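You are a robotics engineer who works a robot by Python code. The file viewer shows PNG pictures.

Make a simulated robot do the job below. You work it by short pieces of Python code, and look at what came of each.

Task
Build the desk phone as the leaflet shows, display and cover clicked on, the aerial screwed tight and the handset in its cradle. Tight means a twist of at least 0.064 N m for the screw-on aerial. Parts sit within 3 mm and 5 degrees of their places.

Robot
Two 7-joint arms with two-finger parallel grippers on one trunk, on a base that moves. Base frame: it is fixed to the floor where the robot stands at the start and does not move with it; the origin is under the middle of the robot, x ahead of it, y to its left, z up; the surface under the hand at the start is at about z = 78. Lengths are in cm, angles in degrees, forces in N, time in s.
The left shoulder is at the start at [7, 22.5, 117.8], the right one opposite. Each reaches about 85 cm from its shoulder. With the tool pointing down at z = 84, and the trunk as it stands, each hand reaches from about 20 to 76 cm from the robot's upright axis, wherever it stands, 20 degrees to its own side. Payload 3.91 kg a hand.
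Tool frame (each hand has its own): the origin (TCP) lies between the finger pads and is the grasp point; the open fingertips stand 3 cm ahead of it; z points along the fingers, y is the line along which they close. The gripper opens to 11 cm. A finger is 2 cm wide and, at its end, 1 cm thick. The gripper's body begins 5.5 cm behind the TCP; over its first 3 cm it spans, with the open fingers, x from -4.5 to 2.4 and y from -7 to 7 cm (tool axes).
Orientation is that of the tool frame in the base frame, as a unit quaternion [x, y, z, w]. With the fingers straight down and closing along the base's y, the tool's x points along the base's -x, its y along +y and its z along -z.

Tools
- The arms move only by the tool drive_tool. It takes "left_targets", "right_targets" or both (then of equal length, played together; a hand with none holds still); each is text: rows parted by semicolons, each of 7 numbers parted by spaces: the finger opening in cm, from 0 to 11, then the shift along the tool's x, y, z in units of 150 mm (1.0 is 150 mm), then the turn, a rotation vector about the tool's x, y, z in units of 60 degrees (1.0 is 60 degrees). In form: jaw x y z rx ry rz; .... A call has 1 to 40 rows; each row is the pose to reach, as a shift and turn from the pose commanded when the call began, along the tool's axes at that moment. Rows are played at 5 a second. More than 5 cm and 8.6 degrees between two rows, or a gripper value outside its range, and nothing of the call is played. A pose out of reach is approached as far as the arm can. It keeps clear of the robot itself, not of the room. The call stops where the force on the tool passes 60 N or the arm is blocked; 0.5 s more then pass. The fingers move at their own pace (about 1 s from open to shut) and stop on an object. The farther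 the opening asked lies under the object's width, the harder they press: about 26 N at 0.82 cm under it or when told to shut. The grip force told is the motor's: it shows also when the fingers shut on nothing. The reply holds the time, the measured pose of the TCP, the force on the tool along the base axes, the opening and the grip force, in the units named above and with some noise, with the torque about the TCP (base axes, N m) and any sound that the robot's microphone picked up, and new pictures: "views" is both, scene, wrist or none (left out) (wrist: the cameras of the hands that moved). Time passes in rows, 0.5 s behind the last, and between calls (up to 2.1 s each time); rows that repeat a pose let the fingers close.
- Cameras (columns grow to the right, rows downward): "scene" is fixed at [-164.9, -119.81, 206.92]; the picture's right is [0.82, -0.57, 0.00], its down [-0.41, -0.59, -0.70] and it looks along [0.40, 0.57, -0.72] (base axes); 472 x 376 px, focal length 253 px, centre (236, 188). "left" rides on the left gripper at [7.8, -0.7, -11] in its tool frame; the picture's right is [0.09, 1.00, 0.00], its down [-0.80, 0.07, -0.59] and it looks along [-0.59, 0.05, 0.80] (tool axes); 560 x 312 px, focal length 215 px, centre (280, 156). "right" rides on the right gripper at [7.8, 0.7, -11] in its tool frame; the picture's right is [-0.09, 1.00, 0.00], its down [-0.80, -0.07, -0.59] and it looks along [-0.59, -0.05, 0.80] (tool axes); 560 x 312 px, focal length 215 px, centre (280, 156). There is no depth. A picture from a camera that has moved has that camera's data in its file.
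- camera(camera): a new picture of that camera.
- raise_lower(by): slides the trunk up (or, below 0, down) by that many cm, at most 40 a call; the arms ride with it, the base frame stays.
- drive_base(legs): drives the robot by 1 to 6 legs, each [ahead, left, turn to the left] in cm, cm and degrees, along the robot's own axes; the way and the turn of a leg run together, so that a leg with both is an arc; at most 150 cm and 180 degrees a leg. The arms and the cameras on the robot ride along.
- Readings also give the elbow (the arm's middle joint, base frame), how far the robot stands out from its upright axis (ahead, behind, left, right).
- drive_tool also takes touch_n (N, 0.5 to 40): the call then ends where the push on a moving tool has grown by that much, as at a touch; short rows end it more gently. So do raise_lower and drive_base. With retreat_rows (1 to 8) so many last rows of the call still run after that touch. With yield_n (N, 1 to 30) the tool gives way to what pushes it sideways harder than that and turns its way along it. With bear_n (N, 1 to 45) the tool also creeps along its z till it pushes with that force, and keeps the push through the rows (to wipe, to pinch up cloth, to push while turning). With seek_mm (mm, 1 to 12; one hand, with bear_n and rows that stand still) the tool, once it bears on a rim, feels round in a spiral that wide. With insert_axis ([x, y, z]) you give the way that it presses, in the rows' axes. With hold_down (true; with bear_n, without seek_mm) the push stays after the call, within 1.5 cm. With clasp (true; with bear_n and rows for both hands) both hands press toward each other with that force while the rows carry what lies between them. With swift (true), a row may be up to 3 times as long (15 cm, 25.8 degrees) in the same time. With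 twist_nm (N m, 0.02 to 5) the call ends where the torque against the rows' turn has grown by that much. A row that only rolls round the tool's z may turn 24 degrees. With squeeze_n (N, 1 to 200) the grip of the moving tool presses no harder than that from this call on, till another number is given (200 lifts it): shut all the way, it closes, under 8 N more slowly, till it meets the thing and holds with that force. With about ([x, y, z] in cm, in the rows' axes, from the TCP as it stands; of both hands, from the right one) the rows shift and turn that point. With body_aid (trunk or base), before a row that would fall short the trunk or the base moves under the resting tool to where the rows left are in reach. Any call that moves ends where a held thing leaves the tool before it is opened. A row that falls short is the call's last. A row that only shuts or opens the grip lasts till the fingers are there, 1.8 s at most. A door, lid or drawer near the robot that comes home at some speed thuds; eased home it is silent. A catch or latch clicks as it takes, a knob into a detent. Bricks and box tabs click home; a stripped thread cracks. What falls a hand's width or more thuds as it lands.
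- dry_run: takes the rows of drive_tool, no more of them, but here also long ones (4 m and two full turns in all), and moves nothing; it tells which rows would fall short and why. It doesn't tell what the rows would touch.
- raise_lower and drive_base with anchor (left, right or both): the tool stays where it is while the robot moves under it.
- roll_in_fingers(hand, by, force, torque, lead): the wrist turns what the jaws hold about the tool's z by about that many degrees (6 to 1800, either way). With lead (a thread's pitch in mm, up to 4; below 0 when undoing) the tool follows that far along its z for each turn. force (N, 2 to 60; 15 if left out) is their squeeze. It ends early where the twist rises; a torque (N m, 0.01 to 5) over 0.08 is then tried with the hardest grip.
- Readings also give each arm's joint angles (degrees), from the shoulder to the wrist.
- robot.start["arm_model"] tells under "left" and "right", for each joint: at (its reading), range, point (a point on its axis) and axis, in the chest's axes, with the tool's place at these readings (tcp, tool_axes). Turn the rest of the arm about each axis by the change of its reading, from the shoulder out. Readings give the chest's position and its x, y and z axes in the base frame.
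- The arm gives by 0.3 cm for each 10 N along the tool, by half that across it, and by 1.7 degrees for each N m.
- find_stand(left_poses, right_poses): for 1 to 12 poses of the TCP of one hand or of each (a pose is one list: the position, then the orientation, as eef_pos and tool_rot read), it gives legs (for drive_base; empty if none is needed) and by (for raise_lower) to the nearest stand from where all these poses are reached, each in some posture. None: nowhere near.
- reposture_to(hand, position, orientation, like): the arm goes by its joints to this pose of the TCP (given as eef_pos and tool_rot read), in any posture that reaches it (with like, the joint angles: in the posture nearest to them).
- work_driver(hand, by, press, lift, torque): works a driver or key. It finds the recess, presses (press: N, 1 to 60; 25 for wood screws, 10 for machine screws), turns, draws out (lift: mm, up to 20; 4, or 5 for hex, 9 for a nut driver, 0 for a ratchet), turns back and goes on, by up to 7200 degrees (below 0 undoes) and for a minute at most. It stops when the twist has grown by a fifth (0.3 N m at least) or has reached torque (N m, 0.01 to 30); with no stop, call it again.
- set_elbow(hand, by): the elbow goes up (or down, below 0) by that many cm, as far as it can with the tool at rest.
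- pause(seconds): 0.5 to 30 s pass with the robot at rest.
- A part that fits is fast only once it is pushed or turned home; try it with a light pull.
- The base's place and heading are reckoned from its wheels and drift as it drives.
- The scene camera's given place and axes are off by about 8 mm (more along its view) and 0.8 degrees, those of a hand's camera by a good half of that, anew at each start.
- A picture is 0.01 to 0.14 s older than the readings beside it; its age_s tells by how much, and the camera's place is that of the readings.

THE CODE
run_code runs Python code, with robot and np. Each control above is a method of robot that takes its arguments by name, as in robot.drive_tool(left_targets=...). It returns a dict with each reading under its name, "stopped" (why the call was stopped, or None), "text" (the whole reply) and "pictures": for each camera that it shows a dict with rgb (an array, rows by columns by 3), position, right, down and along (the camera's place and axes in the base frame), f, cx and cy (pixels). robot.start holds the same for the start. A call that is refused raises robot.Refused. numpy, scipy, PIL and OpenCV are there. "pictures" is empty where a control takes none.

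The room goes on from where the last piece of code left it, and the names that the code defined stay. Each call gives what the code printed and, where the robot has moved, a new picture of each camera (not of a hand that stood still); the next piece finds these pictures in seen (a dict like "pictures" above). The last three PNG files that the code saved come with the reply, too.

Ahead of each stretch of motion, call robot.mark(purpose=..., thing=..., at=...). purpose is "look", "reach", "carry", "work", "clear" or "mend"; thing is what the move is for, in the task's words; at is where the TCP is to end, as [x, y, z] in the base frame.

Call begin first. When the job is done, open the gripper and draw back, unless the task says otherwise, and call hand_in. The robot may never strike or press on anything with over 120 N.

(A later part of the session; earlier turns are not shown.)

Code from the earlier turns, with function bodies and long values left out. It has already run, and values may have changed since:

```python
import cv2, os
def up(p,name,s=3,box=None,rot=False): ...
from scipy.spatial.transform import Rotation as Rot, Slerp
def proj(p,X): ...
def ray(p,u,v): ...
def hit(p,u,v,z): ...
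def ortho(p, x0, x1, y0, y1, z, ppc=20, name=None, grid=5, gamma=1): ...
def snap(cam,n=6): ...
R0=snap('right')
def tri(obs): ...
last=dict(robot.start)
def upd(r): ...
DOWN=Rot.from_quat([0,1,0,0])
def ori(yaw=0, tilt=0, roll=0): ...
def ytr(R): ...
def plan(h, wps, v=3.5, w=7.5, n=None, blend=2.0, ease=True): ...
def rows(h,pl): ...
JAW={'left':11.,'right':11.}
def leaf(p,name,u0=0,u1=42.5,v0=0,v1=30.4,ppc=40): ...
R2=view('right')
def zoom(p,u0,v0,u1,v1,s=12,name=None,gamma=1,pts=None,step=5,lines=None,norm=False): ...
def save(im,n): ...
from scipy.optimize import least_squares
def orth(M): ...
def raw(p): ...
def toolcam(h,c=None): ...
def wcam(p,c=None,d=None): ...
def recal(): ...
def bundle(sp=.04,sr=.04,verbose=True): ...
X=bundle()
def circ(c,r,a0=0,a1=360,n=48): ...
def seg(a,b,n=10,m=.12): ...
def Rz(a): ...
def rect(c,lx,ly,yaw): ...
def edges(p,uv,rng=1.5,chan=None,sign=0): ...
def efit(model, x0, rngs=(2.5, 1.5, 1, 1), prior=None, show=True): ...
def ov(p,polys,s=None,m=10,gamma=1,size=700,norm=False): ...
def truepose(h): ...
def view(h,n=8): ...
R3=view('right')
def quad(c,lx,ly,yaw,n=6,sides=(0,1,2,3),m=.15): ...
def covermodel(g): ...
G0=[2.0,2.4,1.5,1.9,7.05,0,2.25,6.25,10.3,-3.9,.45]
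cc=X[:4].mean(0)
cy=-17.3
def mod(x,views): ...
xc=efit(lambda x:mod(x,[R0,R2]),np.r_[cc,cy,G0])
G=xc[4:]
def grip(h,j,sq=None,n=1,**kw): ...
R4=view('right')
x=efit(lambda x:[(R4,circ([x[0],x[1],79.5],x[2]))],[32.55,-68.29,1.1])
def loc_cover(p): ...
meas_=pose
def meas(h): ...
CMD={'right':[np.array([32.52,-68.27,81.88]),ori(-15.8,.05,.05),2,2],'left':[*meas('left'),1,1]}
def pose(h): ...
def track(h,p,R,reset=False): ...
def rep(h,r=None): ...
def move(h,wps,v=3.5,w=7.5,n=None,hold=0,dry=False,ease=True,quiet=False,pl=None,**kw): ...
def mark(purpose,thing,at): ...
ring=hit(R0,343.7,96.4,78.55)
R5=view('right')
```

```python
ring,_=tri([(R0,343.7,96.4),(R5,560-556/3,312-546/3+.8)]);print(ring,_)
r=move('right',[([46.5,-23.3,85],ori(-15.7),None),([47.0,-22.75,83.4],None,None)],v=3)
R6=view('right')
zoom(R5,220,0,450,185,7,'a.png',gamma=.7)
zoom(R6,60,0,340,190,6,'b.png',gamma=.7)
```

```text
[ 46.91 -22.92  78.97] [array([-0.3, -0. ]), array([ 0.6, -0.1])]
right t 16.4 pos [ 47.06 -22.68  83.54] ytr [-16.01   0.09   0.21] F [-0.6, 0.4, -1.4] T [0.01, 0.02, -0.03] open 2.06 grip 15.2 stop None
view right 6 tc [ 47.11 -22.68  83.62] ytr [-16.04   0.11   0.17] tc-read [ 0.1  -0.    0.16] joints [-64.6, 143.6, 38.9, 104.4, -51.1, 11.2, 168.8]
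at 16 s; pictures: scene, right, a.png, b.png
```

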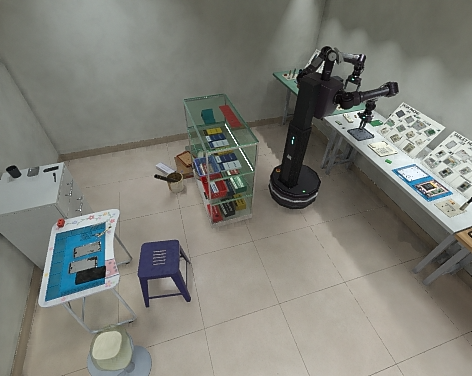

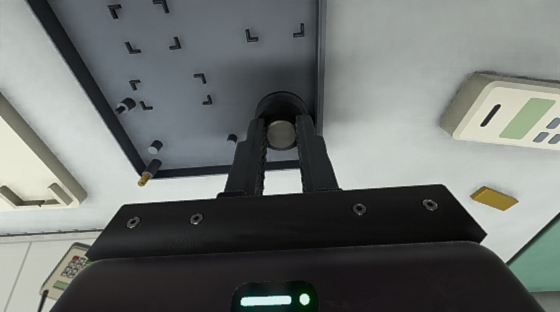

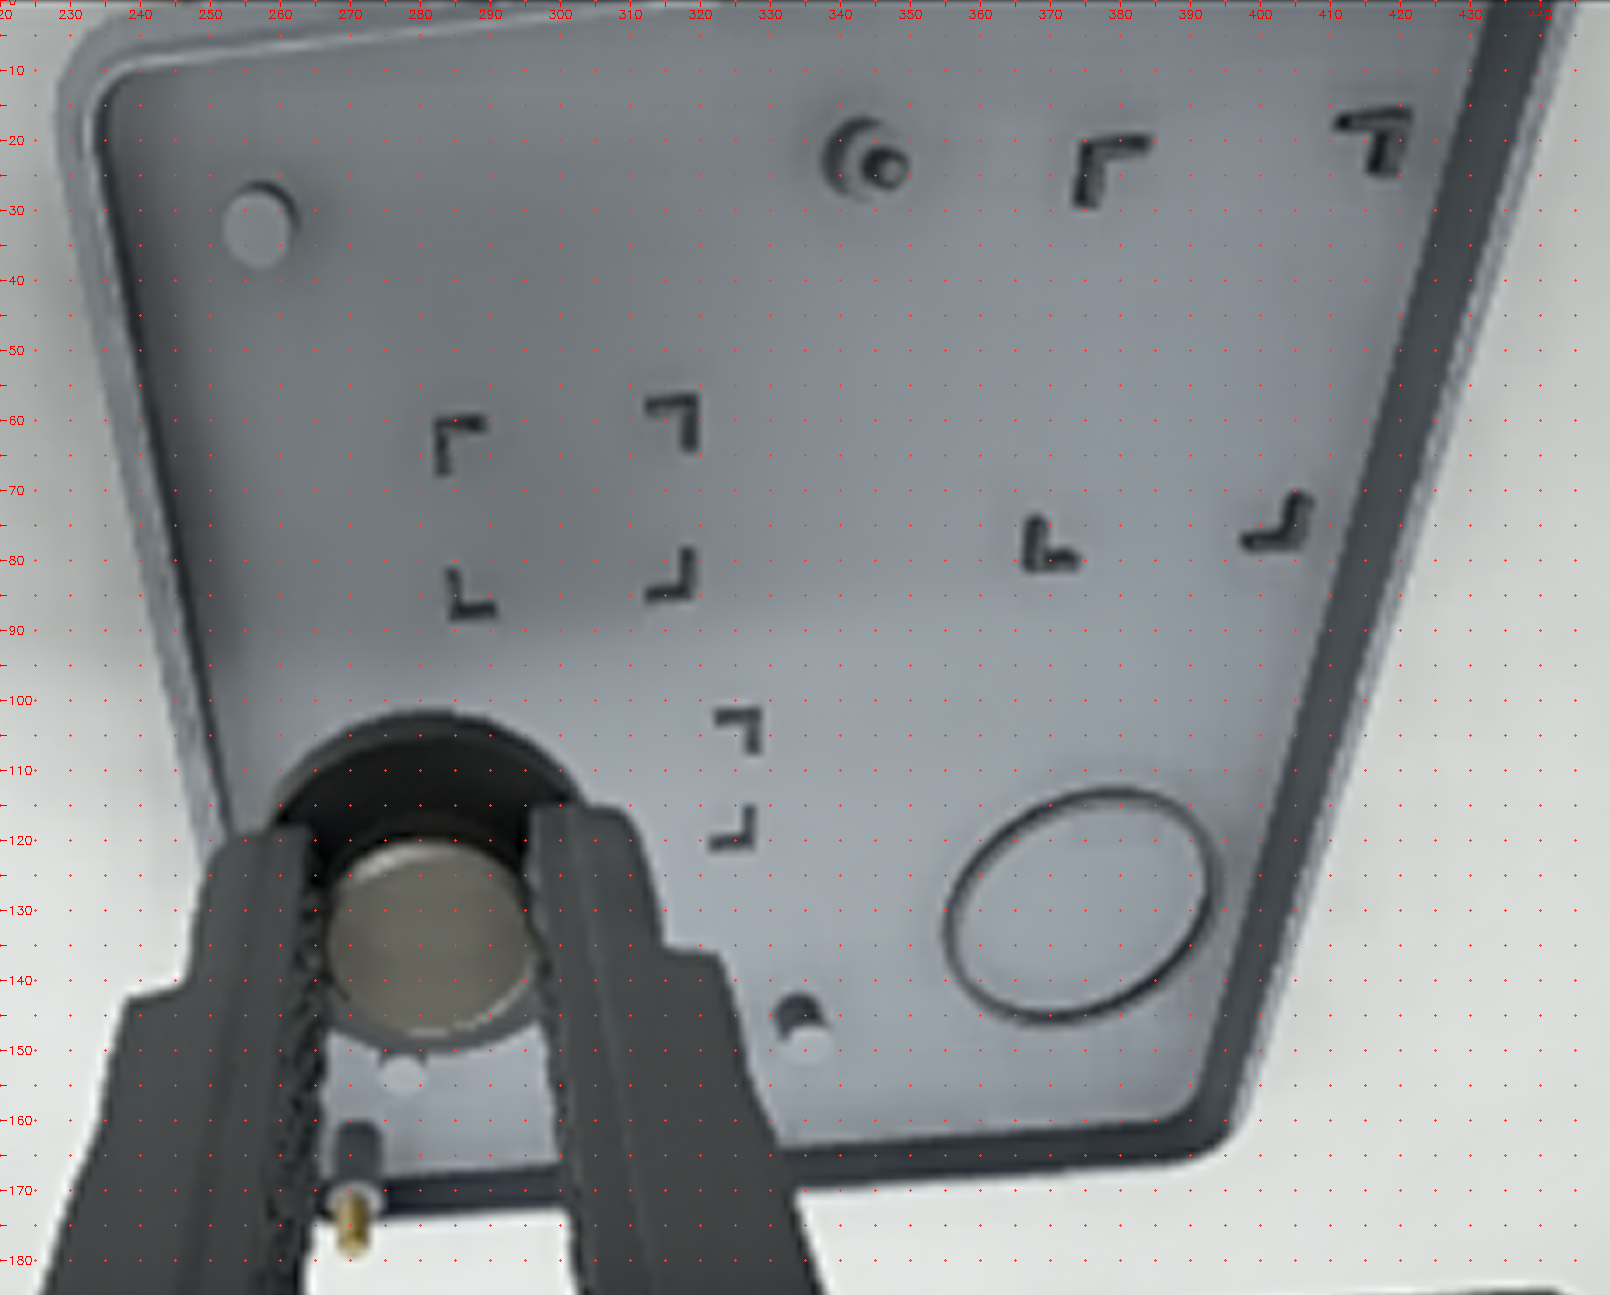

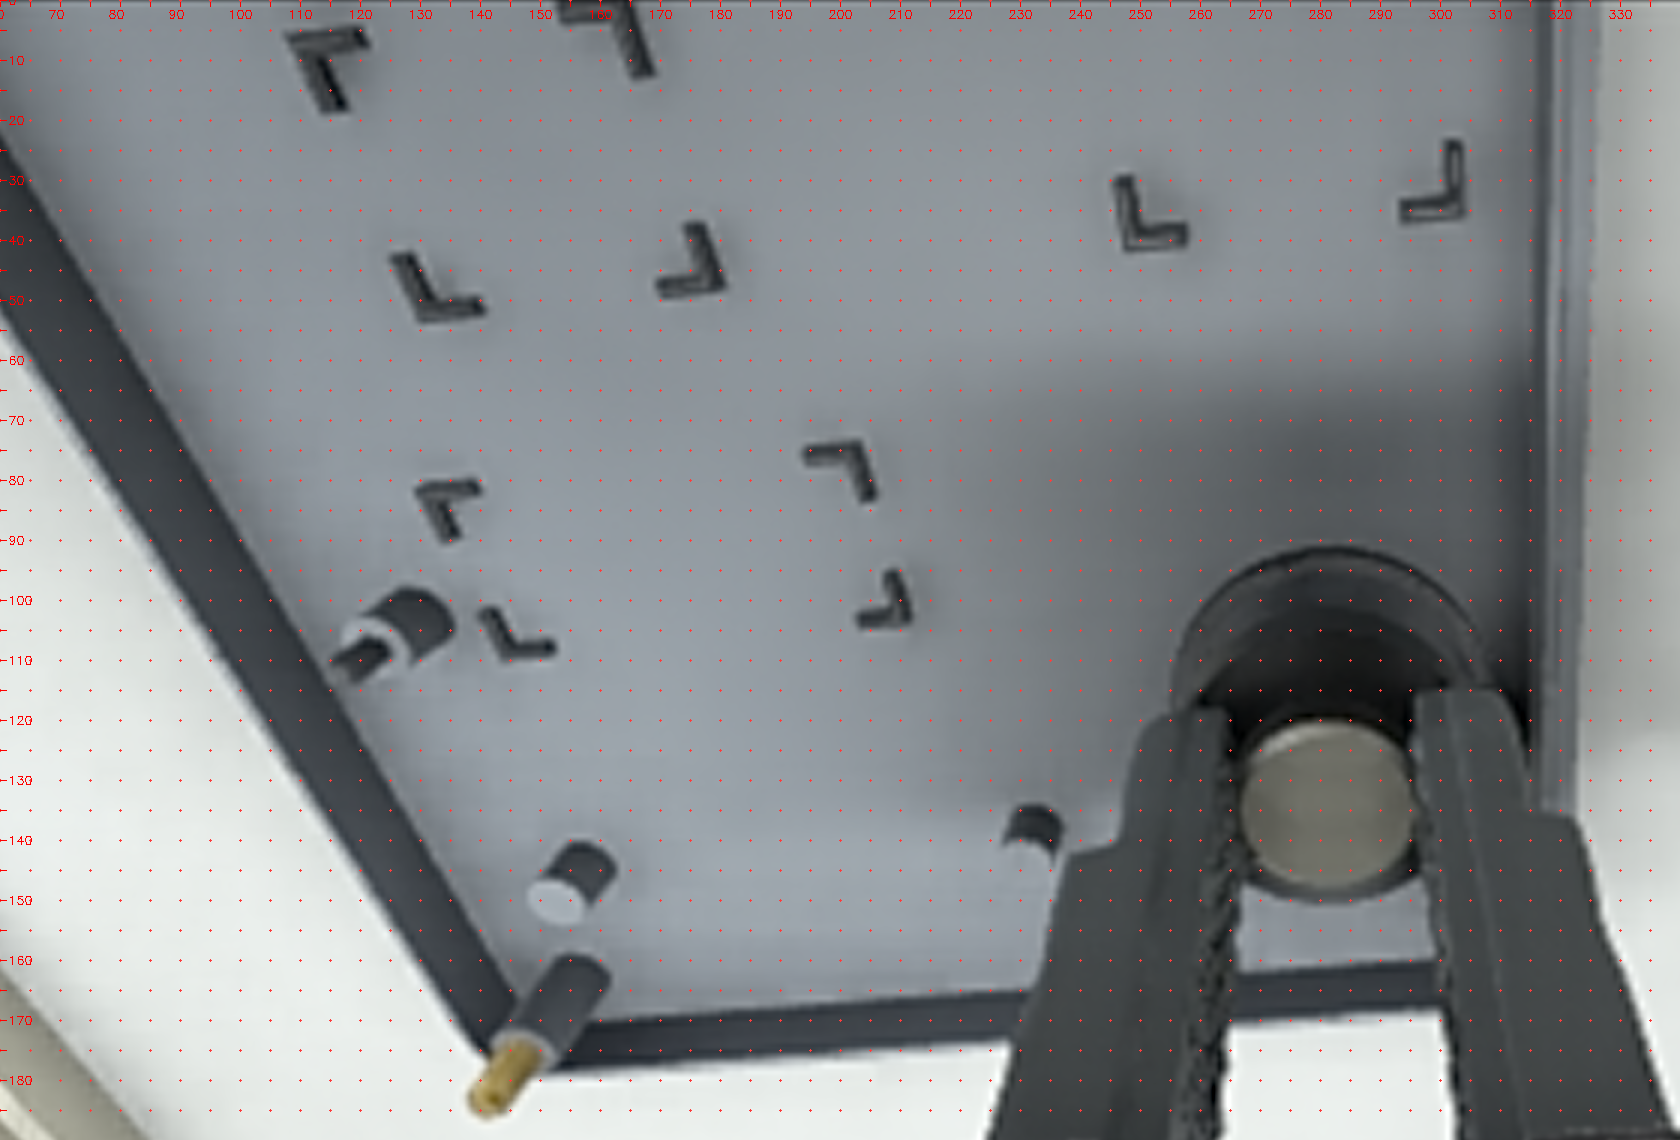

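```python
def dark(p):
    if 'dark' not in p:
        g=np.asarray(p['rgb'],np.float32).mean(-1)
        bg=cv2.medianBlur(g.astype(np.uint8),19).astype(np.float32);bg=cv2.GaussianBlur(bg,(0,0),1.5)
        p['dark']=1-g/np.maximum(bg,1)
    return p['dark']
def blob(p,u,v,r=9,th=.2):
    D=dark(p);s=8
    U,W=np.meshgrid(u+np.arange(-r*s,r*s+1)/s,v+np.arange(-r*s,r*s+1)/s)
    d=cv2.remap(D,(U-.5).astype(np.float32),(W-.5).astype(np.float32),cv2.INTER_CUBIC,borderValue=1)
    n,lab,st,cen=cv2.connectedComponentsWithStats((d>th).astype(np.uint8))
    best=None
    for i in range(1,n):
        x0,y0,w,h,a=st[i]
        if x0==0 or y0==0 or x0+w==d.shape[1] or y0+h==d.shape[0] or a<4*s*s: continue
        dist=np.linalg.norm(cen[i]-r*s)/s
        if dist<r*.45 and (best is None or dist<best[0]): best=(dist,cen[i]/s-r+[u,v],a/s/s)
    return None if best is None else best[1]
b0={'m1':(309,43),'m2':(325.3,46.5),'m3':(305.5,56.3),'m4':(321.6,59.3),'g1':(297.3,67.5),'g2':(323,73),'g3':(295.3,77.3),'g4':(320.2,82),'b1':(357.3,37.5),'b2':(375,41),'b3':(347.8,65),'b4':(364,68.2)}
TP={}
for k,(u,v) in b0.items():
    c0=blob(R0,u,v,5);Xg=hit(R0,*(c0 if c0 is not None else (u,v)),78.55);o=[]
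    if c0 is not None:o.append((R0,*c0))
    for p,rr in((R5,9),(R6,12)):
        if p is R5 and k in('g1','g3'): continue
        q=proj(p,Xg)
        if q[1]<5: continue
        c_=blob(p,*q,rr)
        if c_ is not None:o.append((p,*c_))
    TP[k]=o;print(k,[(p.get('id',0),round(u,1),round(v,1)) for p,u,v in o])
TP['postFR']=[(R0,288.4,96.3),(R5,277.6,153.5),(R6,152.9,150.3)]
TP['postNR']=[(R0,301.4,22.8),(R5,256.7,32.8)]
TP['postFL']=[(R0,321.1,101.8),(R5,335.6,149.1),(R6,231.0,143.7)]
TP['stud']=[(R0,281.6,108.6),(R5,270.5,177.5),(R6,141.3,183.6)]
def covpts(p):
    def m6(x):
        M=Rot.from_euler('ZYX',x[3:],degrees=True).as_matrix();return [(p,l@M.T+x[:3]) for l in covermodel(G)[:-1]]
    x=efit(m6,np.r_[xc[:4],0,0]);M=Rot.from_euler('ZYX',x[3:],degrees=True).as_matrix()
    return proj(p,np.array([[a,b,0] for a in(-3.7,0,3.7,8) for b in(-3.3,3.3)])@M.T+x[:3])
cv_=[R0,R2,R3,R4,R5];cp=[covpts(p) for p in cv_]
COV=[('cover',[(p,*c[i]) for p,c in zip(cv_,cp)]) for i in range(8)]
def grp(k): return 'br' if k[0] in'mg' else 'bb' if k[0]=='b' else 'post' if k.startswith('post') else None
keys=[k for k in TP if len(TP[k])>1]
PTS=[(grp(k),TP[k]) for k in keys]+COV
X=bundle(.07,.12);TX=dict(zip(keys,X));print(keys)
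```

```text
m1 [(0, np.float64(308.8), np.float64(42.9)), (5, np.float64(284.8), np.float64(62.4)), (6, np.float64(114.7), np.float64(10.5))]
m2 [(0, np.float64(325.3), np.float64(46.6)), (5, np.float64(317.0), np.float64(59.4))]
m3 [(0, np.float64(305.5), np.float64(56.2)), (5, np.float64(286.6), np.float64(86.0))]
m4 [(0, np.float64(321.5), np.float64(59.5)), (5, np.float64(316.7), np.float64(83.0)), (6, np.float64(176.0), np.float64(44.6))]
g1 [(0, np.float64(297.5), np.float64(67.5)), (6, np.float64(134.5), np.float64(84.1))]
g2 [(0, np.float64(323.0), np.float64(72.8)), (5, np.float64(326.2), np.float64(103.6)), (6, np.float64(201.0), np.float64(77.4))]
g3 [(0, np.float64(295.1), np.float64(77.4)), (6, np.float64(145.5), np.float64(106.4))]
g4 [(0, np.float64(320.4), np.float64(82.3)), (5, np.float64(325.4), np.float64(119.3)), (6, np.float64(208.3), np.float64(101.0))]
b1 [(0, np.float64(357.6), np.float64(37.5)), (5, np.float64(377.6), np.float64(23.4))]
b2 [(0, np.float64(375.0), np.float64(41.4))]
b3 [(0, np.float64(347.7), np.float64(65.0)), (5, np.float64(369.3), np.float64(78.6)), (6, np.float64(250.8), np.float64(37.1))]
b4 [(0, np.float64(364.2), np.float64(68.3)), (6, np.float64(300.1), np.float64(32.0))]
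fit [34.628, -52.858, 79.201, -17.205, 0.127, 0.295] rms 0.13 n 232
fit [34.629, -52.872, 79.191, -17.312, 0.06, 0.007] rms 0.12 n 232
fit [34.633, -53.027, 79.173, -17.266, 0.019, 0.007] rms 0.15 n 210
fit [34.707, -52.838, 79.148, -17.421, 0.037, 0.02] rms 0.16 n 184
fit [34.668, -53.016, 79.066, -17.312, -0.058, 0.016] rms 0.16 n 232
cost 30.045895575968796
cal {'right': array([-0.15, -0.09,  0.39, -0.05, -0.08,  0.18]), 'left': array([-0.48, -0.16,  1.02, -0.06,  0.1 , -0.17])} 0.946044919618843 2.96107343241679 0.08262538714528751
rms tip,scr,pts px [np.float64(0.24349695903332044), np.float64(0.0540982137279216), np.float64(0.07239808505952144)]
D [[ 0.01 -0.03 -0.03 -0.03 -0.02 -0.05]
 [-0.02  0.08  0.08  0.02  0.02  0.05]
 [ 0.01 -0.03 -0.05  0.05 -0.02 -0.02]
 [ 0.02 -0.04 -0.01 -0.03 -0.01 -0.01]
 [ 0.01  0.1   0.    0.    0.02 -0.04]
 [-0.03 -0.08  0.01  0.01 -0.01  0.07]]
[[ 36.91 -29.66  78.25]
 [ 37.74 -26.78  78.25]
 [ 39.03 -30.25  78.25]
 [ 39.83 -27.37  78.25]
 [ 40.87 -31.85  78.25]
 [ 42.26 -27.03  78.25]
 [ 42.58 -32.35  78.25]
 [ 43.99 -27.53  78.25]
 [ 36.82 -21.27  78.35]
 [ 41.23 -22.52  78.35]
 [ 42.12 -19.44  78.35]
 [ 45.82 -33.9   79.13]
 [ 33.7  -30.95  79.13]
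 [ 47.66 -27.4   79.13]
 [ 47.45 -35.41  81.03]
 [ 30.15 -54.97  79.17]
 [ 32.11 -48.68  79.17]
 [ 33.68 -56.07  79.17]
 [ 35.64 -49.78  79.17]
 [ 37.21 -57.18  79.17]
 [ 39.18 -50.88  79.17]
 [ 41.32 -58.46  79.17]
 [ 43.28 -52.16  79.17]]
['m1', 'm2', 'm3', 'm4', 'g1', 'g2', 'g3', 'g4', 'b1', 'b3', 'b4', 'postFR', 'postNR', 'postFL', 'stud']
at 16 s; pictures: none, as the robot has not moved
```

```python
def setd(p,d):
    p['d']=np.array(d);p.update(wcam(p,d=p['d']));p['tt']=p['tc']+p['d'][:3];p['Rt']=Rot.from_rotvec(np.radians(p['d'][3:]))*p['Rc']
def locpts(p,obs,sp=.15,sr=(.12,.12,.3)):
    f=lambda d:np.r_[np.ravel([(proj(wcam(p,d=d),Xw)-uv)/.25 for Xw,uv in obs]),d[:3]/sp,d[3:]/np.array(sr)]
    s=least_squares(f,np.zeros(6),loss='soft_l1',f_scale=1.5);setd(p,s.x)
    print('loc n',len(obs),'d',s.x,'rms px',round(float(.25*np.sqrt(np.mean(s.fun[:-6]**2))),2),'tt',p['tt'],ytr(p['Rt']))
for p in(R0,R2,R3,R4,R5,R6):
    locpts(p,[(X[i],np.array([u,v])) for i,(g,o) in enumerate(PTS) for q,u,v in o if q is p])
COVX=X[-8:]
def ridge(p,uv,rng=2.):
    t=np.gradient(uv,axis=0);t/=np.linalg.norm(t,axis=1)[:,None];nn=np.stack([-t[:,1],t[:,0]],-1)
    s=np.arange(-rng,rng+.01,.1);Q=uv[:,None]+nn[:,None]*s[None,:,None]
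    d=cv2.remap(dark(p),(Q[...,0]-.5).astype(np.float32),(Q[...,1]-.5).astype(np.float32),cv2.INTER_CUBIC)
    w=np.clip(d-.15,0,.1)+1e-9;return uv+nn*((w*s).sum(1)/w.sum(1))[:,None]
for p in(R0,R5):
    x=np.array([47.2,-22.6,2.05])
    for it in range(3):
        Q=np.array([hit(p,u,v,78.26) for u,v in ridge(p,proj(p,circ([x[0],x[1],78.26],x[2])),2.5)])
        x=least_squares(lambda x:np.linalg.norm(Q[:,:2]-x[:2],axis=1)-x[2],x,loss='soft_l1',f_scale=.03).x
    print('ring',x)
RING=x
sp=efit(lambda x:[(R6,circ([x[0],x[1],R6['tt'][2]-2.37],x[2]))],[R6['tt'][0]+.09,R6['tt'][1],1.09])
zb=R6['tt'][2]-(R4['tt'][2]-77.95)
sb=efit(lambda x:[(R6,circ([x[0],x[1],zb],1.85,110,220))],sp[:2])
save(np.hstack([ov(R6,[circ([*sp[:2],R6['tt'][2]-2.37],sp[2]),circ([*sp[:2],zb],1.85),(circ([*RING[:2],78.26],RING[2]),1)],gamma=.6),ov(R5,[(circ([*RING[:2],78.26],RING[2]),1)])]),'a.png')
print(pose('right')[0],ytr(pose('right')[1]))
```

```text
loc n 23 d [ 0.02 -0.05 -0.04 -0.02 -0.01 -0.05] rms px 0.09 tt [ 37.67 -34.8  109.71] [-0.04 -0.1   0.08]
loc n 8 d [ 0.02 -0.04 -0.02 -0.01 -0.01 -0.01] rms px 0.01 tt [ 32.22 -68.47  89.99] [-15.63   0.15  -0.01]
loc n 8 d [ 0.01  0.11 -0.    0.    0.01 -0.06] rms px 0.01 tt [ 32.84 -68.08  83.2 ] [-15.57  -0.22   0.2 ]
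loc n 8 d [-0.02 -0.09  0.02 -0.   -0.    0.09] rms px 0.01 tt [ 32.46 -68.26  81.86] [-16.02   0.07   0.2 ]
loc n 20 d [-0.02  0.08  0.08  0.02  0.01  0.06] rms px 0.07 tt [ 39.32 -31.01  88.9 ] [-15.99   0.09   0.11]
loc n 11 d [ 0.01 -0.03 -0.05  0.05 -0.01 -0.02] rms px 0.07 tt [ 47.12 -22.72  83.57] [-16.06   0.1    0.22]
ring [ 47.36 -22.73   2.05]
ring [ 47.39 -22.72   2.06]
fit [47.213, -22.747, 1.105] rms 0.21 n 36
fit [47.245, -22.733] rms 0.15 n 34
[ 47.02 -22.73  83.44] [-15.78   0.02   0.05]
at 16 s; pictures: a.png
```

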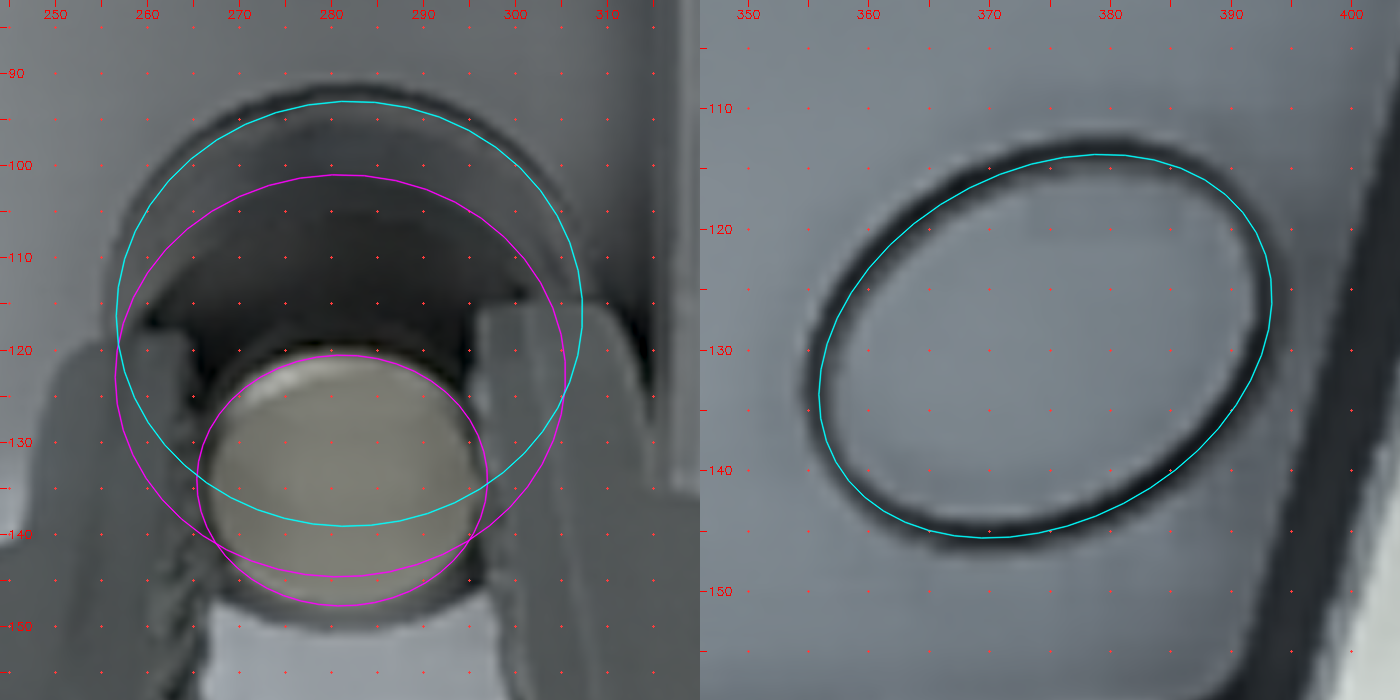

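```python
def rel(h,steps,**kw):
    # steps: list of (dx,dy,dz[,dyaw[,jaw]]) from the commanded pose, base axes
    p,R=pose(h)
    return move(h,[(p+np.array(s[:3]),Rz(s[3] if len(s)>3 else 0)*R,s[4] if len(s)>4 else None) for s in steps],**kw)
def loc_tray(p,skip=(),extra=(),**kw):
    setd(p,np.zeros(6))
    for it in range(2):
        obs=[];ks=[]
        for k,Xw in TX.items():
            if k[0] in'mgb' and k not in skip and k[0] not in skip:
                q=proj(p,Xw);dist=(Xw-p['position'])@p['along']
                if dist<3 or not(5<q[0]<555 and 5<q[1]<200): continue
                c=blob(p,*q,int(np.clip(200/dist,5,13)))
                if c is not None and np.linalg.norm(c-q)<(5 if it==0 else .8): obs.append((Xw,c));ks.append(k)
        locpts(p,obs+list(extra),**kw)
    print(ks)
r=rel('right',[(.15,.02,-.7),(.15,.02,-1.8)],v=.25,touch_n=2)
R7=view('right');loc_tray(R7)
zb=R7['tt'][2]-(R4['tt'][2]-77.95)
sb=efit(lambda x:[(R7,circ([x[0],x[1],R7['tt'][2]-2.37],1.105))],R7['tt'][:2]+[.09,-.03])
save(ov(R7,[(circ([*RING[:2],78.26],RING[2]),1)],gamma=.6),'a.png')
```

```text
right t 18.2 pos [ 47.35 -22.74  82.5 ] ytr [-16.02   0.07   0.1 ] F [-0.6, 0.1, -0.1] T [0.02, -0.01, -0.01] open 2.06 grip 15.7 stop stopped in row 6 (right hand): the force on the tool changed by as much as was asked; the commanded pose now lies on the row's line, as far along as the tool got
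   >> stopped in row 6 (right hand): the force on the tool changed by as much as was asked; the commanded pose now lies on the row's line, as far along as the tool got
view right 7 tc [ 47.36 -22.77  82.54] ytr [-16.06   0.04   0.07] tc-read [ 0.03 -0.05  0.08] joints [-66.2, 144.3, 38.7, 103.1, -50.1, 10.7, 168.5]
loc n 9 d [-0.08  0.06 -0.07  0.03 -0.04  0.14] rms px 0.28 tt [ 47.28 -22.71  82.47] [-15.92   0.07   0.12]
loc n 8 d [-0.09  0.06 -0.07  0.04 -0.04  0.11] rms px 0.11 tt [ 47.28 -22.71  82.48] [-15.95   0.07   0.12]
['m1', 'm4', 'g1', 'g2', 'g3', 'g4', 'b3', 'b4']
fit [47.375, -22.714] rms 0.34 n 38
at 18 s; pictures: scene, right, a.png
```

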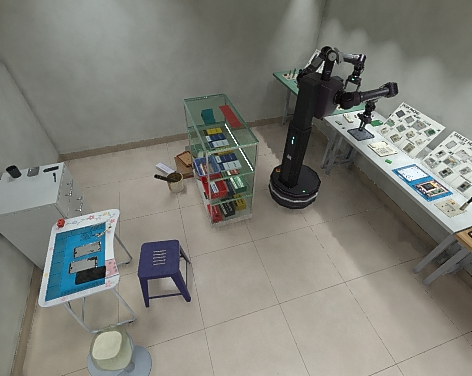

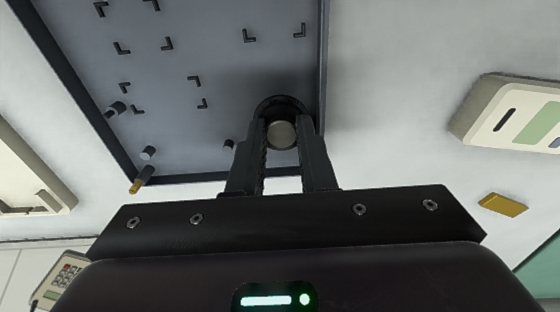

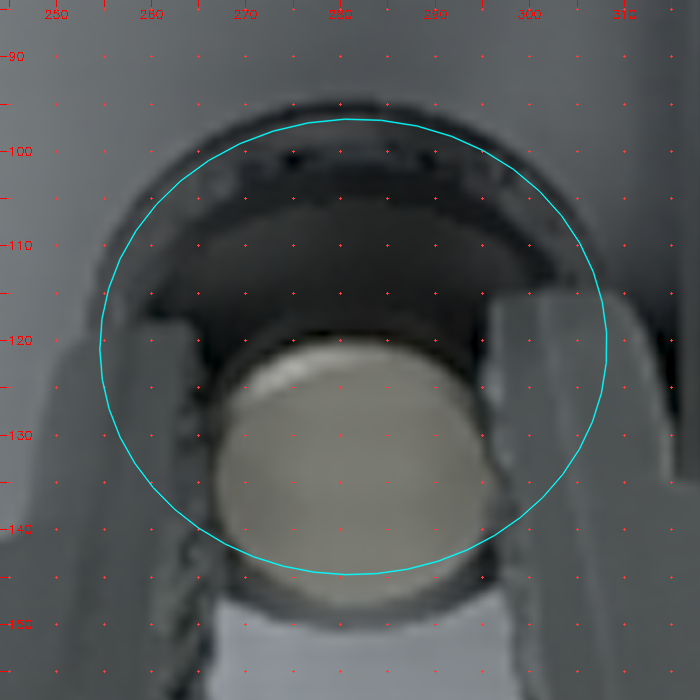

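```python
rel('right',[(0,0,-.7)],v=.2,dry=True)
r=rel('right',[(0,0,-.7)],v=.2,touch_n=4)
R8=view('right');loc_tray(R8)
sb=efit(lambda x:[(R8,circ([x[0],x[1],R8['tt'][2]-2.37],1.105))],R8['tt'][:2]+[.09,-.03])
save(ov(R8,[(circ([*RING[:2],78.26],RING[2]),1)],gamma=.6),'a.png')
```

```text
5 every row is in reach
right t 19.5 pos [ 47.33 -22.8   82.09] ytr [-15.98  -0.01   0.11] F [-0.5, 0.7, 0.4] T [-0.03, 0.01, -0.02] open 2.06 grip 15.0 stop stopped in row 4 (right hand): the force on the tool changed by as much as was asked; the commanded pose now lies on the row's line, as far along as the tool got
   >> stopped in row 4 (right hand): the force on the tool changed by as much as was asked; the commanded pose now lies on the row's line, as far along as the tool got
view right 8 tc [ 47.3  -22.76  82.06] ytr [-15.97  -0.     0.1 ] tc-read [-0.05  0.09 -0.07] joints [-65.7, 145.3, 37.1, 103.1, -48.5, 11.1, 169.3]
loc n 9 d [-0.06  0.08  0.11  0.02 -0.01  0.09] rms px 0.29 tt [ 47.24 -22.68  82.17] [-15.88  -0.     0.13]
loc n 8 d [-0.06  0.08  0.11  0.02  0.    0.07] rms px 0.1 tt [ 47.24 -22.68  82.17] [-15.9   -0.01   0.12]
['m1', 'm4', 'g1', 'g2', 'g3', 'g4', 'b3', 'b4']
fit [47.33, -22.688] rms 0.34 n 38
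at 20 s; pictures: scene, right, a.png
```

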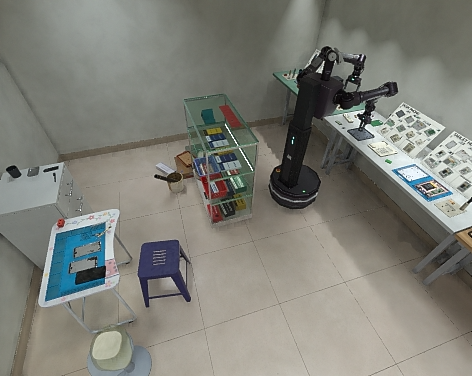

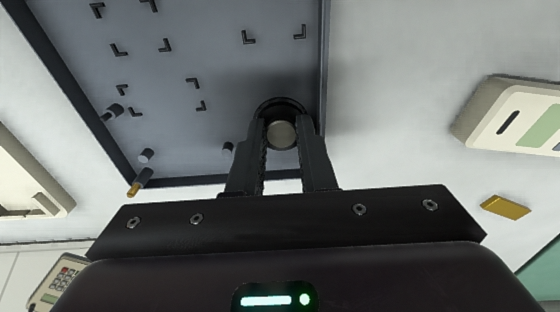

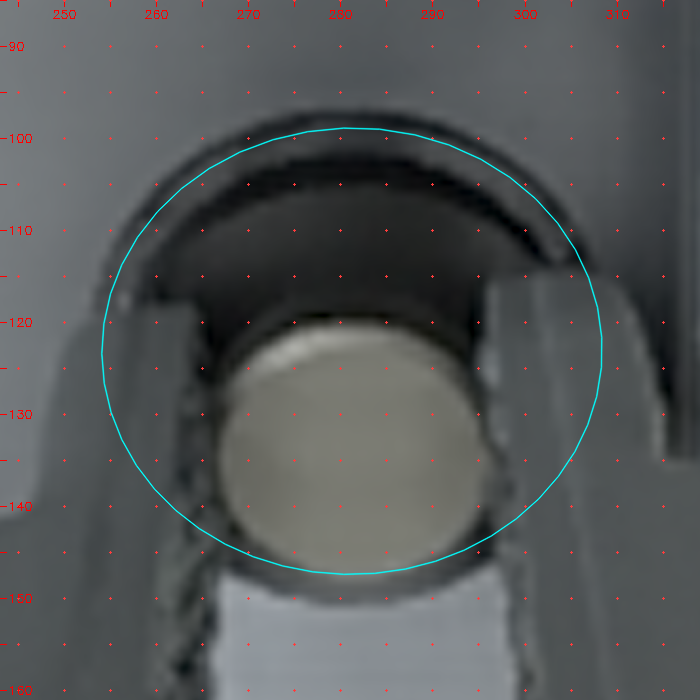

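```python
save(np.vstack([np.hstack([zoom(R2,270,-5,350,50,10),zoom(R3,270,0,370,68.75,8)]),np.hstack([zoom(R4,270,-10,390,72.5,800/120+1e-6)[:550,:800],zoom(R0,70,-10,120,24.375,16)])]),'a.png')
ortho(R5,30,52,-38,-14,78.3,55,'b.png',grid=1,gamma=.7)
```

```text
at 20 s; pictures: a.png, b.png
```

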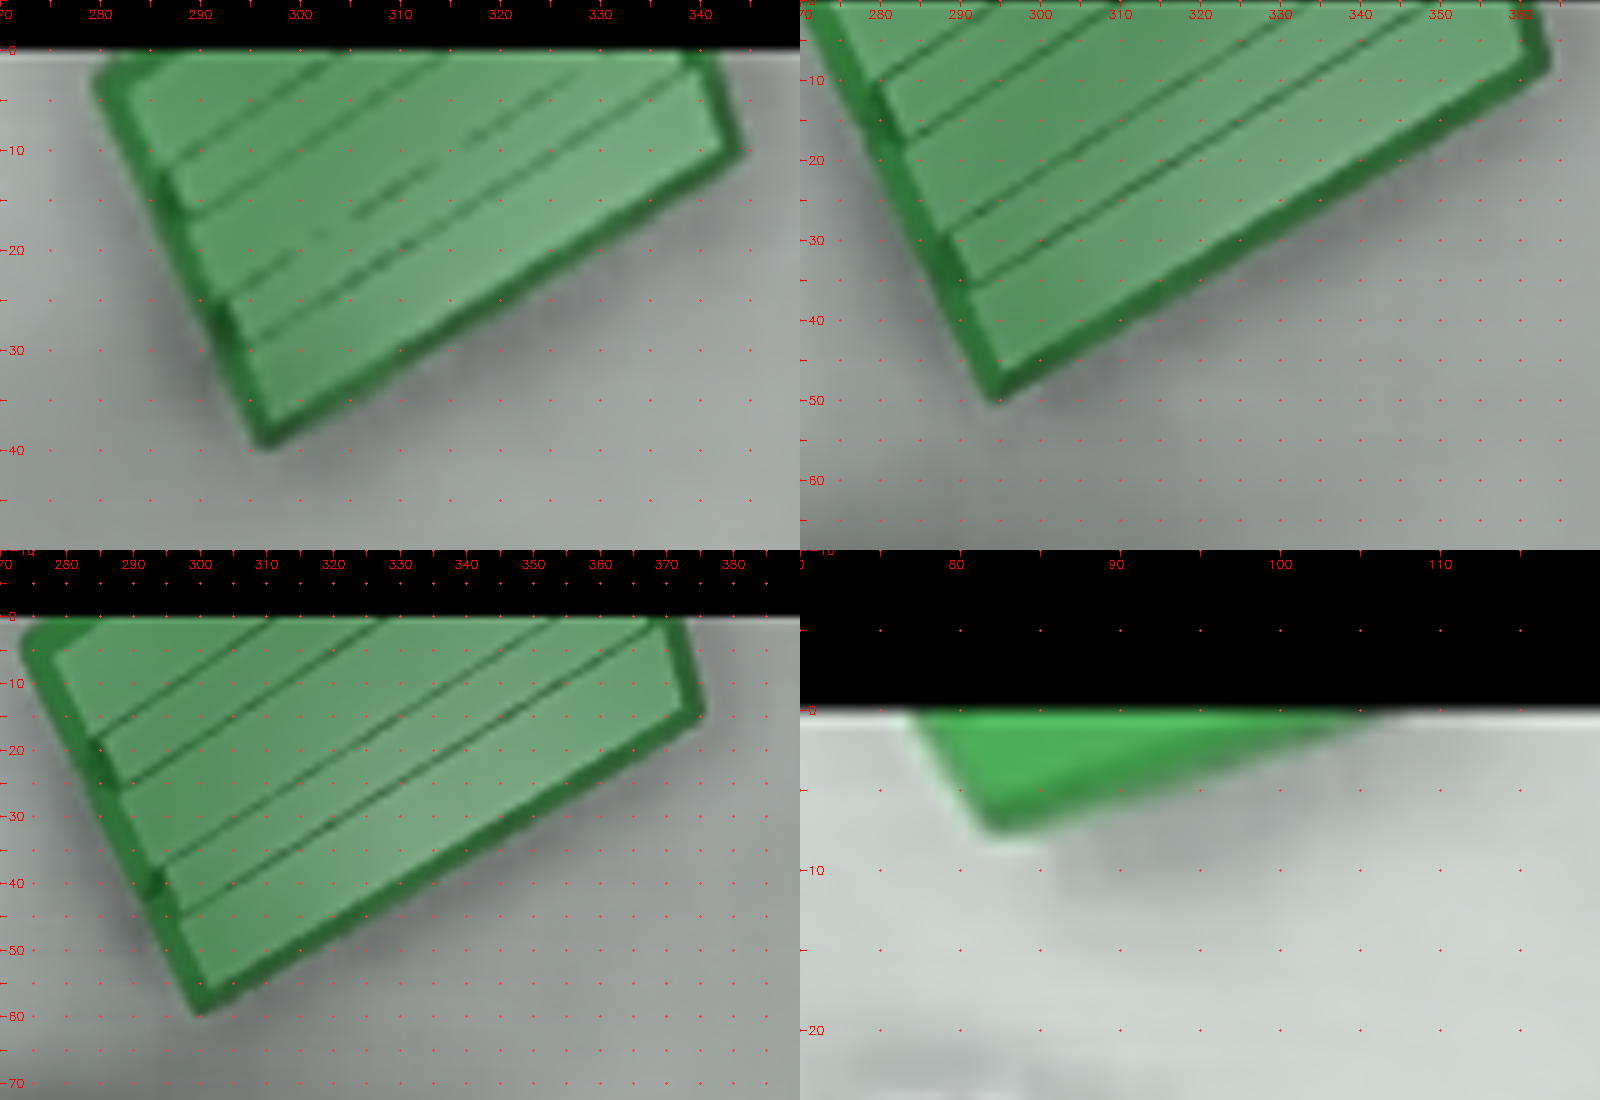

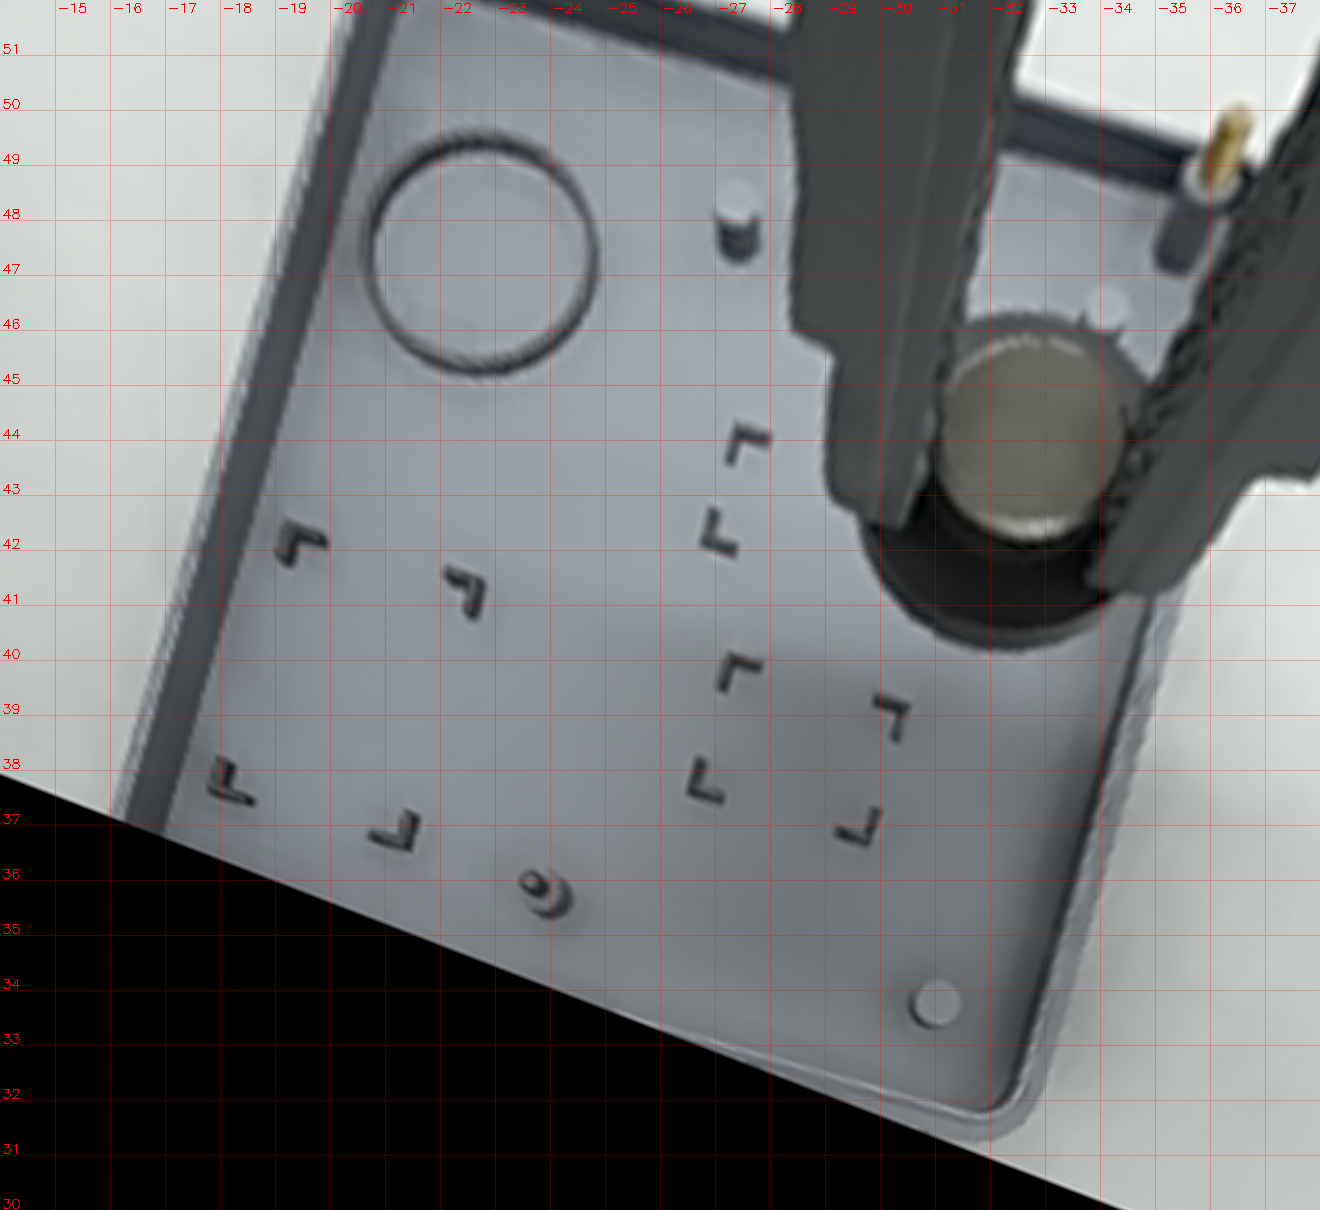

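```python
A,_=tri([(R2,296.3,40.3),(R3,294.5,51),(R4,300,60.5),(R0,82,8.2)]);print(A,_)
B,_=tri([(R2,344.6,10.7),(R3,364.3,8.5),(R4,376,15)]);print(B,_)
Cc=hit(R4,272.5,3,A[2]);print(Cc,np.linalg.norm(A-B),np.linalg.norm(A-Cc))
bc=(B+Cc)/2;byaw=np.degrees(np.arctan2(-(B-A)[0],(B-A)[1]));print(bc,byaw)
mark('clear','speaker',[46,-23,86])
grip('right',2.7)
p,R=pose('right')
r=move('right',[(p+[0,0,2],None,None),([44.5,-27,87.5],ori(-13),3.4)],v=2.5)
R9=view('right');loc_tray(R9)
x=efit(lambda x:[(R9,circ([x[0],x[1],79.7],1.09))],RING[:2])
save(ov(R9,[(circ([*RING[:2],78.26],RING[2]),1),circ([x[0],x[1],79.7],1.09)],gamma=.6),'a.png')
wp=[([34,-48,89],ori(0),5.0),([27.5,-61.5,87],ori(byaw),5.8),([bc[0],bc[1],83.2],ori(byaw),5.8)]
move('right',wp,dry=True)
```

```text
[ 28.53 -65.54  78.88] [array([0.3, 0.2]), array([-0.3, -0.1]), array([-0.1, -0.1]), array([-0., -0.])]
[ 27.84 -61.11  79.01] [array([ 0.1, -0. ]), array([-0.2,  0. ]), array([0.1, 0. ])]
[ 25.39 -66.    78.88] 4.485795162677624 3.1787003284233473
[ 26.61 -63.55  78.95] 8.942640359759446
right t 20.3 pos [ 47.34 -22.82  82.13] ytr [-15.53  -0.     0.13] F [-1.0, -0.7, 0.7] T [-0.04, -0.02, 0.0] open 2.67 grip 0.0 stop None
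   >> left_mean force: [0.09, 0.08, 0.41] | right_mean force: [-0.37, 0.14, 0.26]
right t 22.0 pos [ 44.4  -26.79  87.51] ytr [-12.57   0.15  -0.11] F [0.1, 1.4, 0.6] T [-0.03, -0.04, -0.02] open 3.29 grip 0.0 stop None
view right 9 tc [ 44.42 -26.84  87.49] ytr [-12.63   0.16  -0.12] tc-read [ 0.05 -0.1  -0.03] joints [-54.5, 134.4, 35.2, 112.3, -55.8, 11.9, 161.3]
loc n 10 d [ 0.01  0.04  0.05  0.01 -0.    0.11] rms px 0.16 tt [ 44.44 -26.8   87.54] [-12.52   0.16  -0.11]
loc n 10 d [ 0.01  0.04  0.05  0.01 -0.    0.12] rms px 0.17 tt [ 44.44 -26.8   87.54] [-12.51   0.16  -0.11]
['m1', 'm2', 'm3', 'm4', 'g1', 'g2', 'g3', 'g4', 'b3', 'b4']
fit [47.413, -22.822] rms 0.38 n 36
14 every row is in reach
at 22 s; pictures: scene, right, a.png
```

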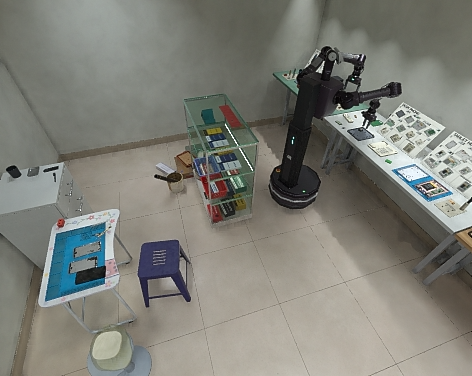

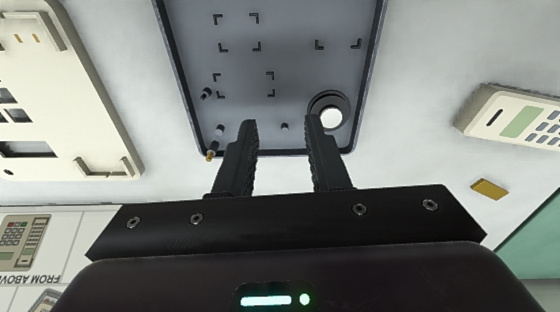

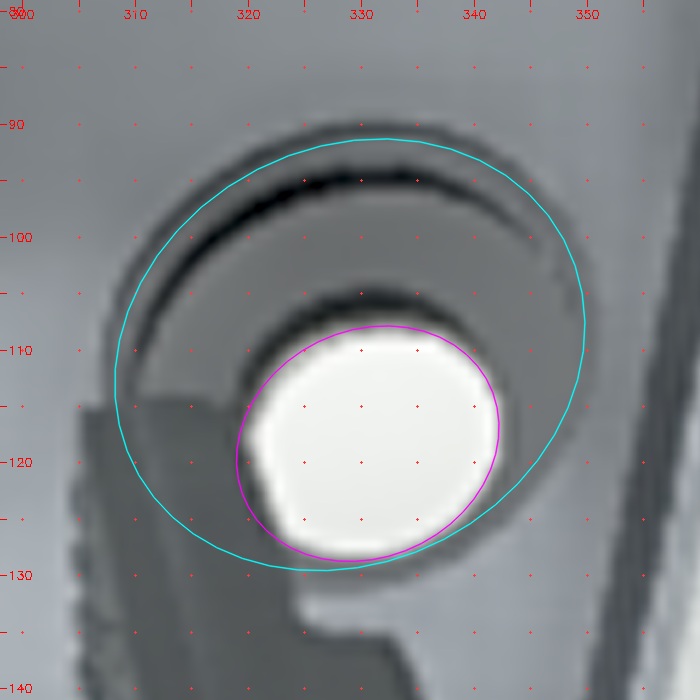

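```python
mark('reach','battery pack',[bc[0],bc[1],81.4])
r=move('right',wp)
R10=view('right')
def boxedges(p,c,lx,ly,yaw,h=0,sides=(0,1,2,3),n=10,m=.12,opt={}):
    # silhouette of a box with top centre c and height h
    q=rect(c,lx,ly,yaw);out=[]
    for i in sides:
        mid=(q[i]+q[i+1])/2;vis=(p['position']-mid)[:2]@(mid-np.array(c))[:2]>0
        out.append((p,seg(q[i],q[i+1],n,m)-[0,0,h*vis],opt))
    return out
def boxl(c,lx,ly,yaw,h): return [rect(c,lx,ly,yaw),(rect(np.array(c)-[0,0,h],lx,ly,yaw),1)]
GR={'chan':[-.5,1,-.5]}
x=efit(lambda x:boxedges(R10,[x[0],x[1],78.95],x[3],x[4],x[2],1.0,opt=GR),[bc[0],bc[1],byaw,3.18,4.48])
save(ov(R10,boxl([x[0],x[1],78.95],x[3],x[4],x[2],1.0),gamma=.7,size=900,m=20),'a.png');BAT=x
print(pose('right')[0],ytr(pose('right')[1]))
```

```text
right t 25.5 pos [ 26.62 -63.59  83.28] ytr [ 9.13 -0.04 -0.3 ] F [-0.5, 1.1, -0.3] T [0.01, -0.01, 0.01] open 5.86 grip 0.1 stop None
view right 10 tc [ 26.62 -63.63  83.35] ytr [ 9.2  -0.05 -0.26] tc-read [-0.   -0.07  0.13] joints [5.3, 113.5, -52.9, 92.5, -42.0, 21.1, 80.5]
fit [26.725, -63.589, 8.788, 2.975, 4.517] rms 0.14 n 40
[ 26.61 -63.57  83.23] [ 8.99 -0.01 -0.08]
at 26 s; pictures: scene, right, a.png
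```

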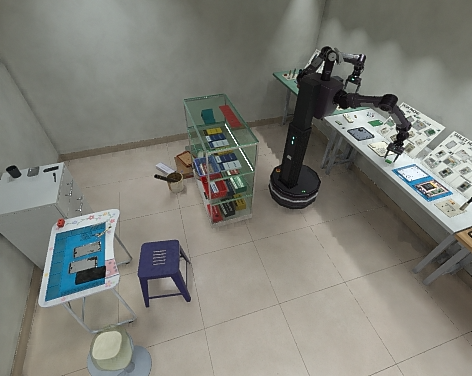

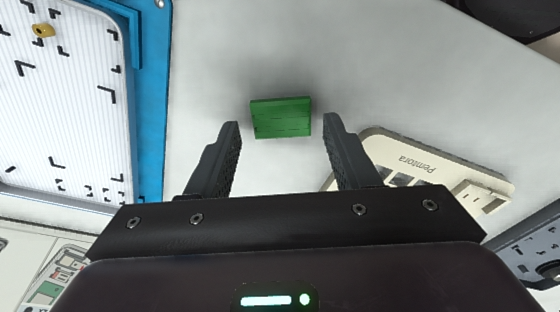

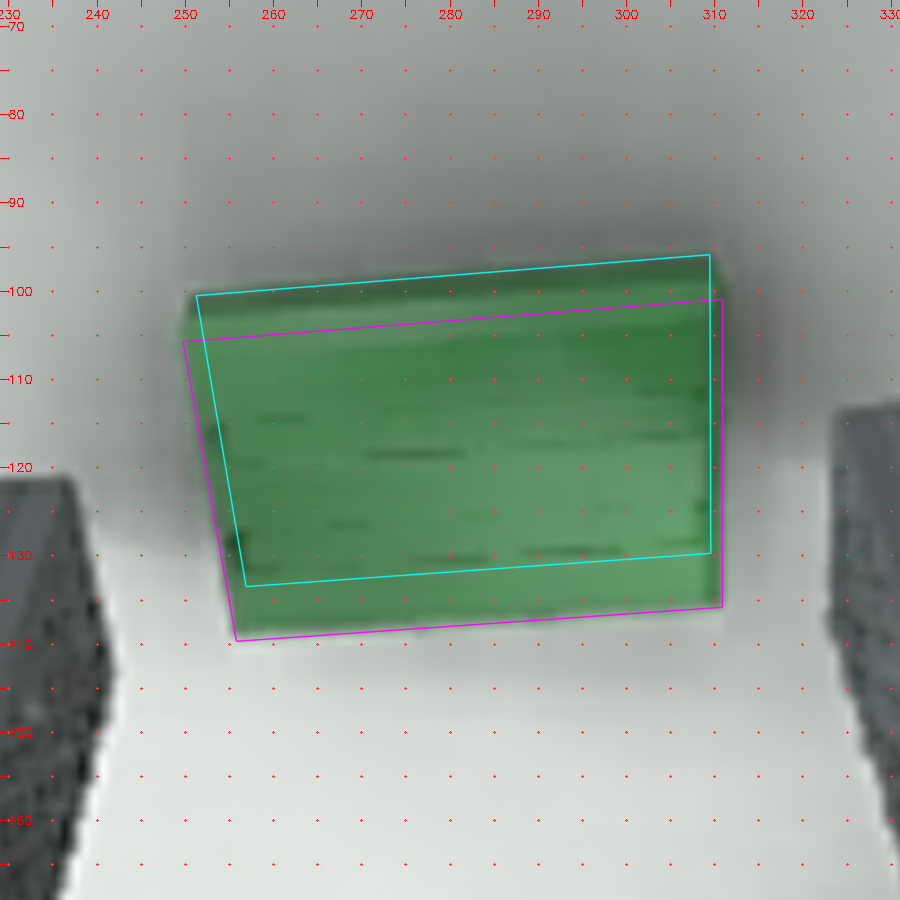

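```python
r=rel('right',[(.07,.04,-1.87,-.4)],v=.6,touch_n=5)
grip('right',0,15)
R11=view('right')
def tool(p):
    q=dict(toolcam(p['hand']));q['rgb']=p['rgb']
    M=DOWN.as_matrix()   # level frame: x ahead (away from the camera), y left, z up, origin TCP
    for k in['position','right','down','along']: q[k]=M@q[k]
    return q
T=tool(R11);zt_=78.85-pose('right')[0][2]
x=efit(lambda x:boxedges(T,[x[0],0,zt_],3.17,4.5,x[1],x[2],sides=(0,2),opt=GR),[0,0,.8])
save(ov(T,boxl([x[0],0,zt_],3.17,4.5,x[1],x[2]),gamma=.7,size=900,m=20),'a.png')
```

```text
right t 26.9 pos [ 26.76 -63.68  81.41] ytr [ 8.67 -0.01 -0.21] F [0.3, -0.8, -0.3] T [-0.04, 0.0, 0.01] open 5.86 grip 0.0 stop None
right t 28.6 pos [ 26.62 -63.49  81.42] ytr [ 8.68 -0.09 -0.24] F [-0.1, 0.3, 1.0] T [-0.05, -0.02, 0.01] open 4.58 grip 15.4 stop None
   >> left_mean force: [0.01, -0.06, 0.2] | right_mean force: [-0.1, -0.18, 0.21]
view right 11 tc [ 26.54 -63.45  81.45] ytr [ 8.64 -0.16 -0.24] tc-read [-0.15  0.07  0.07] joints [4.2, 110.5, -52.3, 90.6, -41.9, 19.6, 80.4]
fit [-0.108, -0.471, 0.523] rms 0.22 n 20
at 29 s; pictures: scene, right, a.png
```

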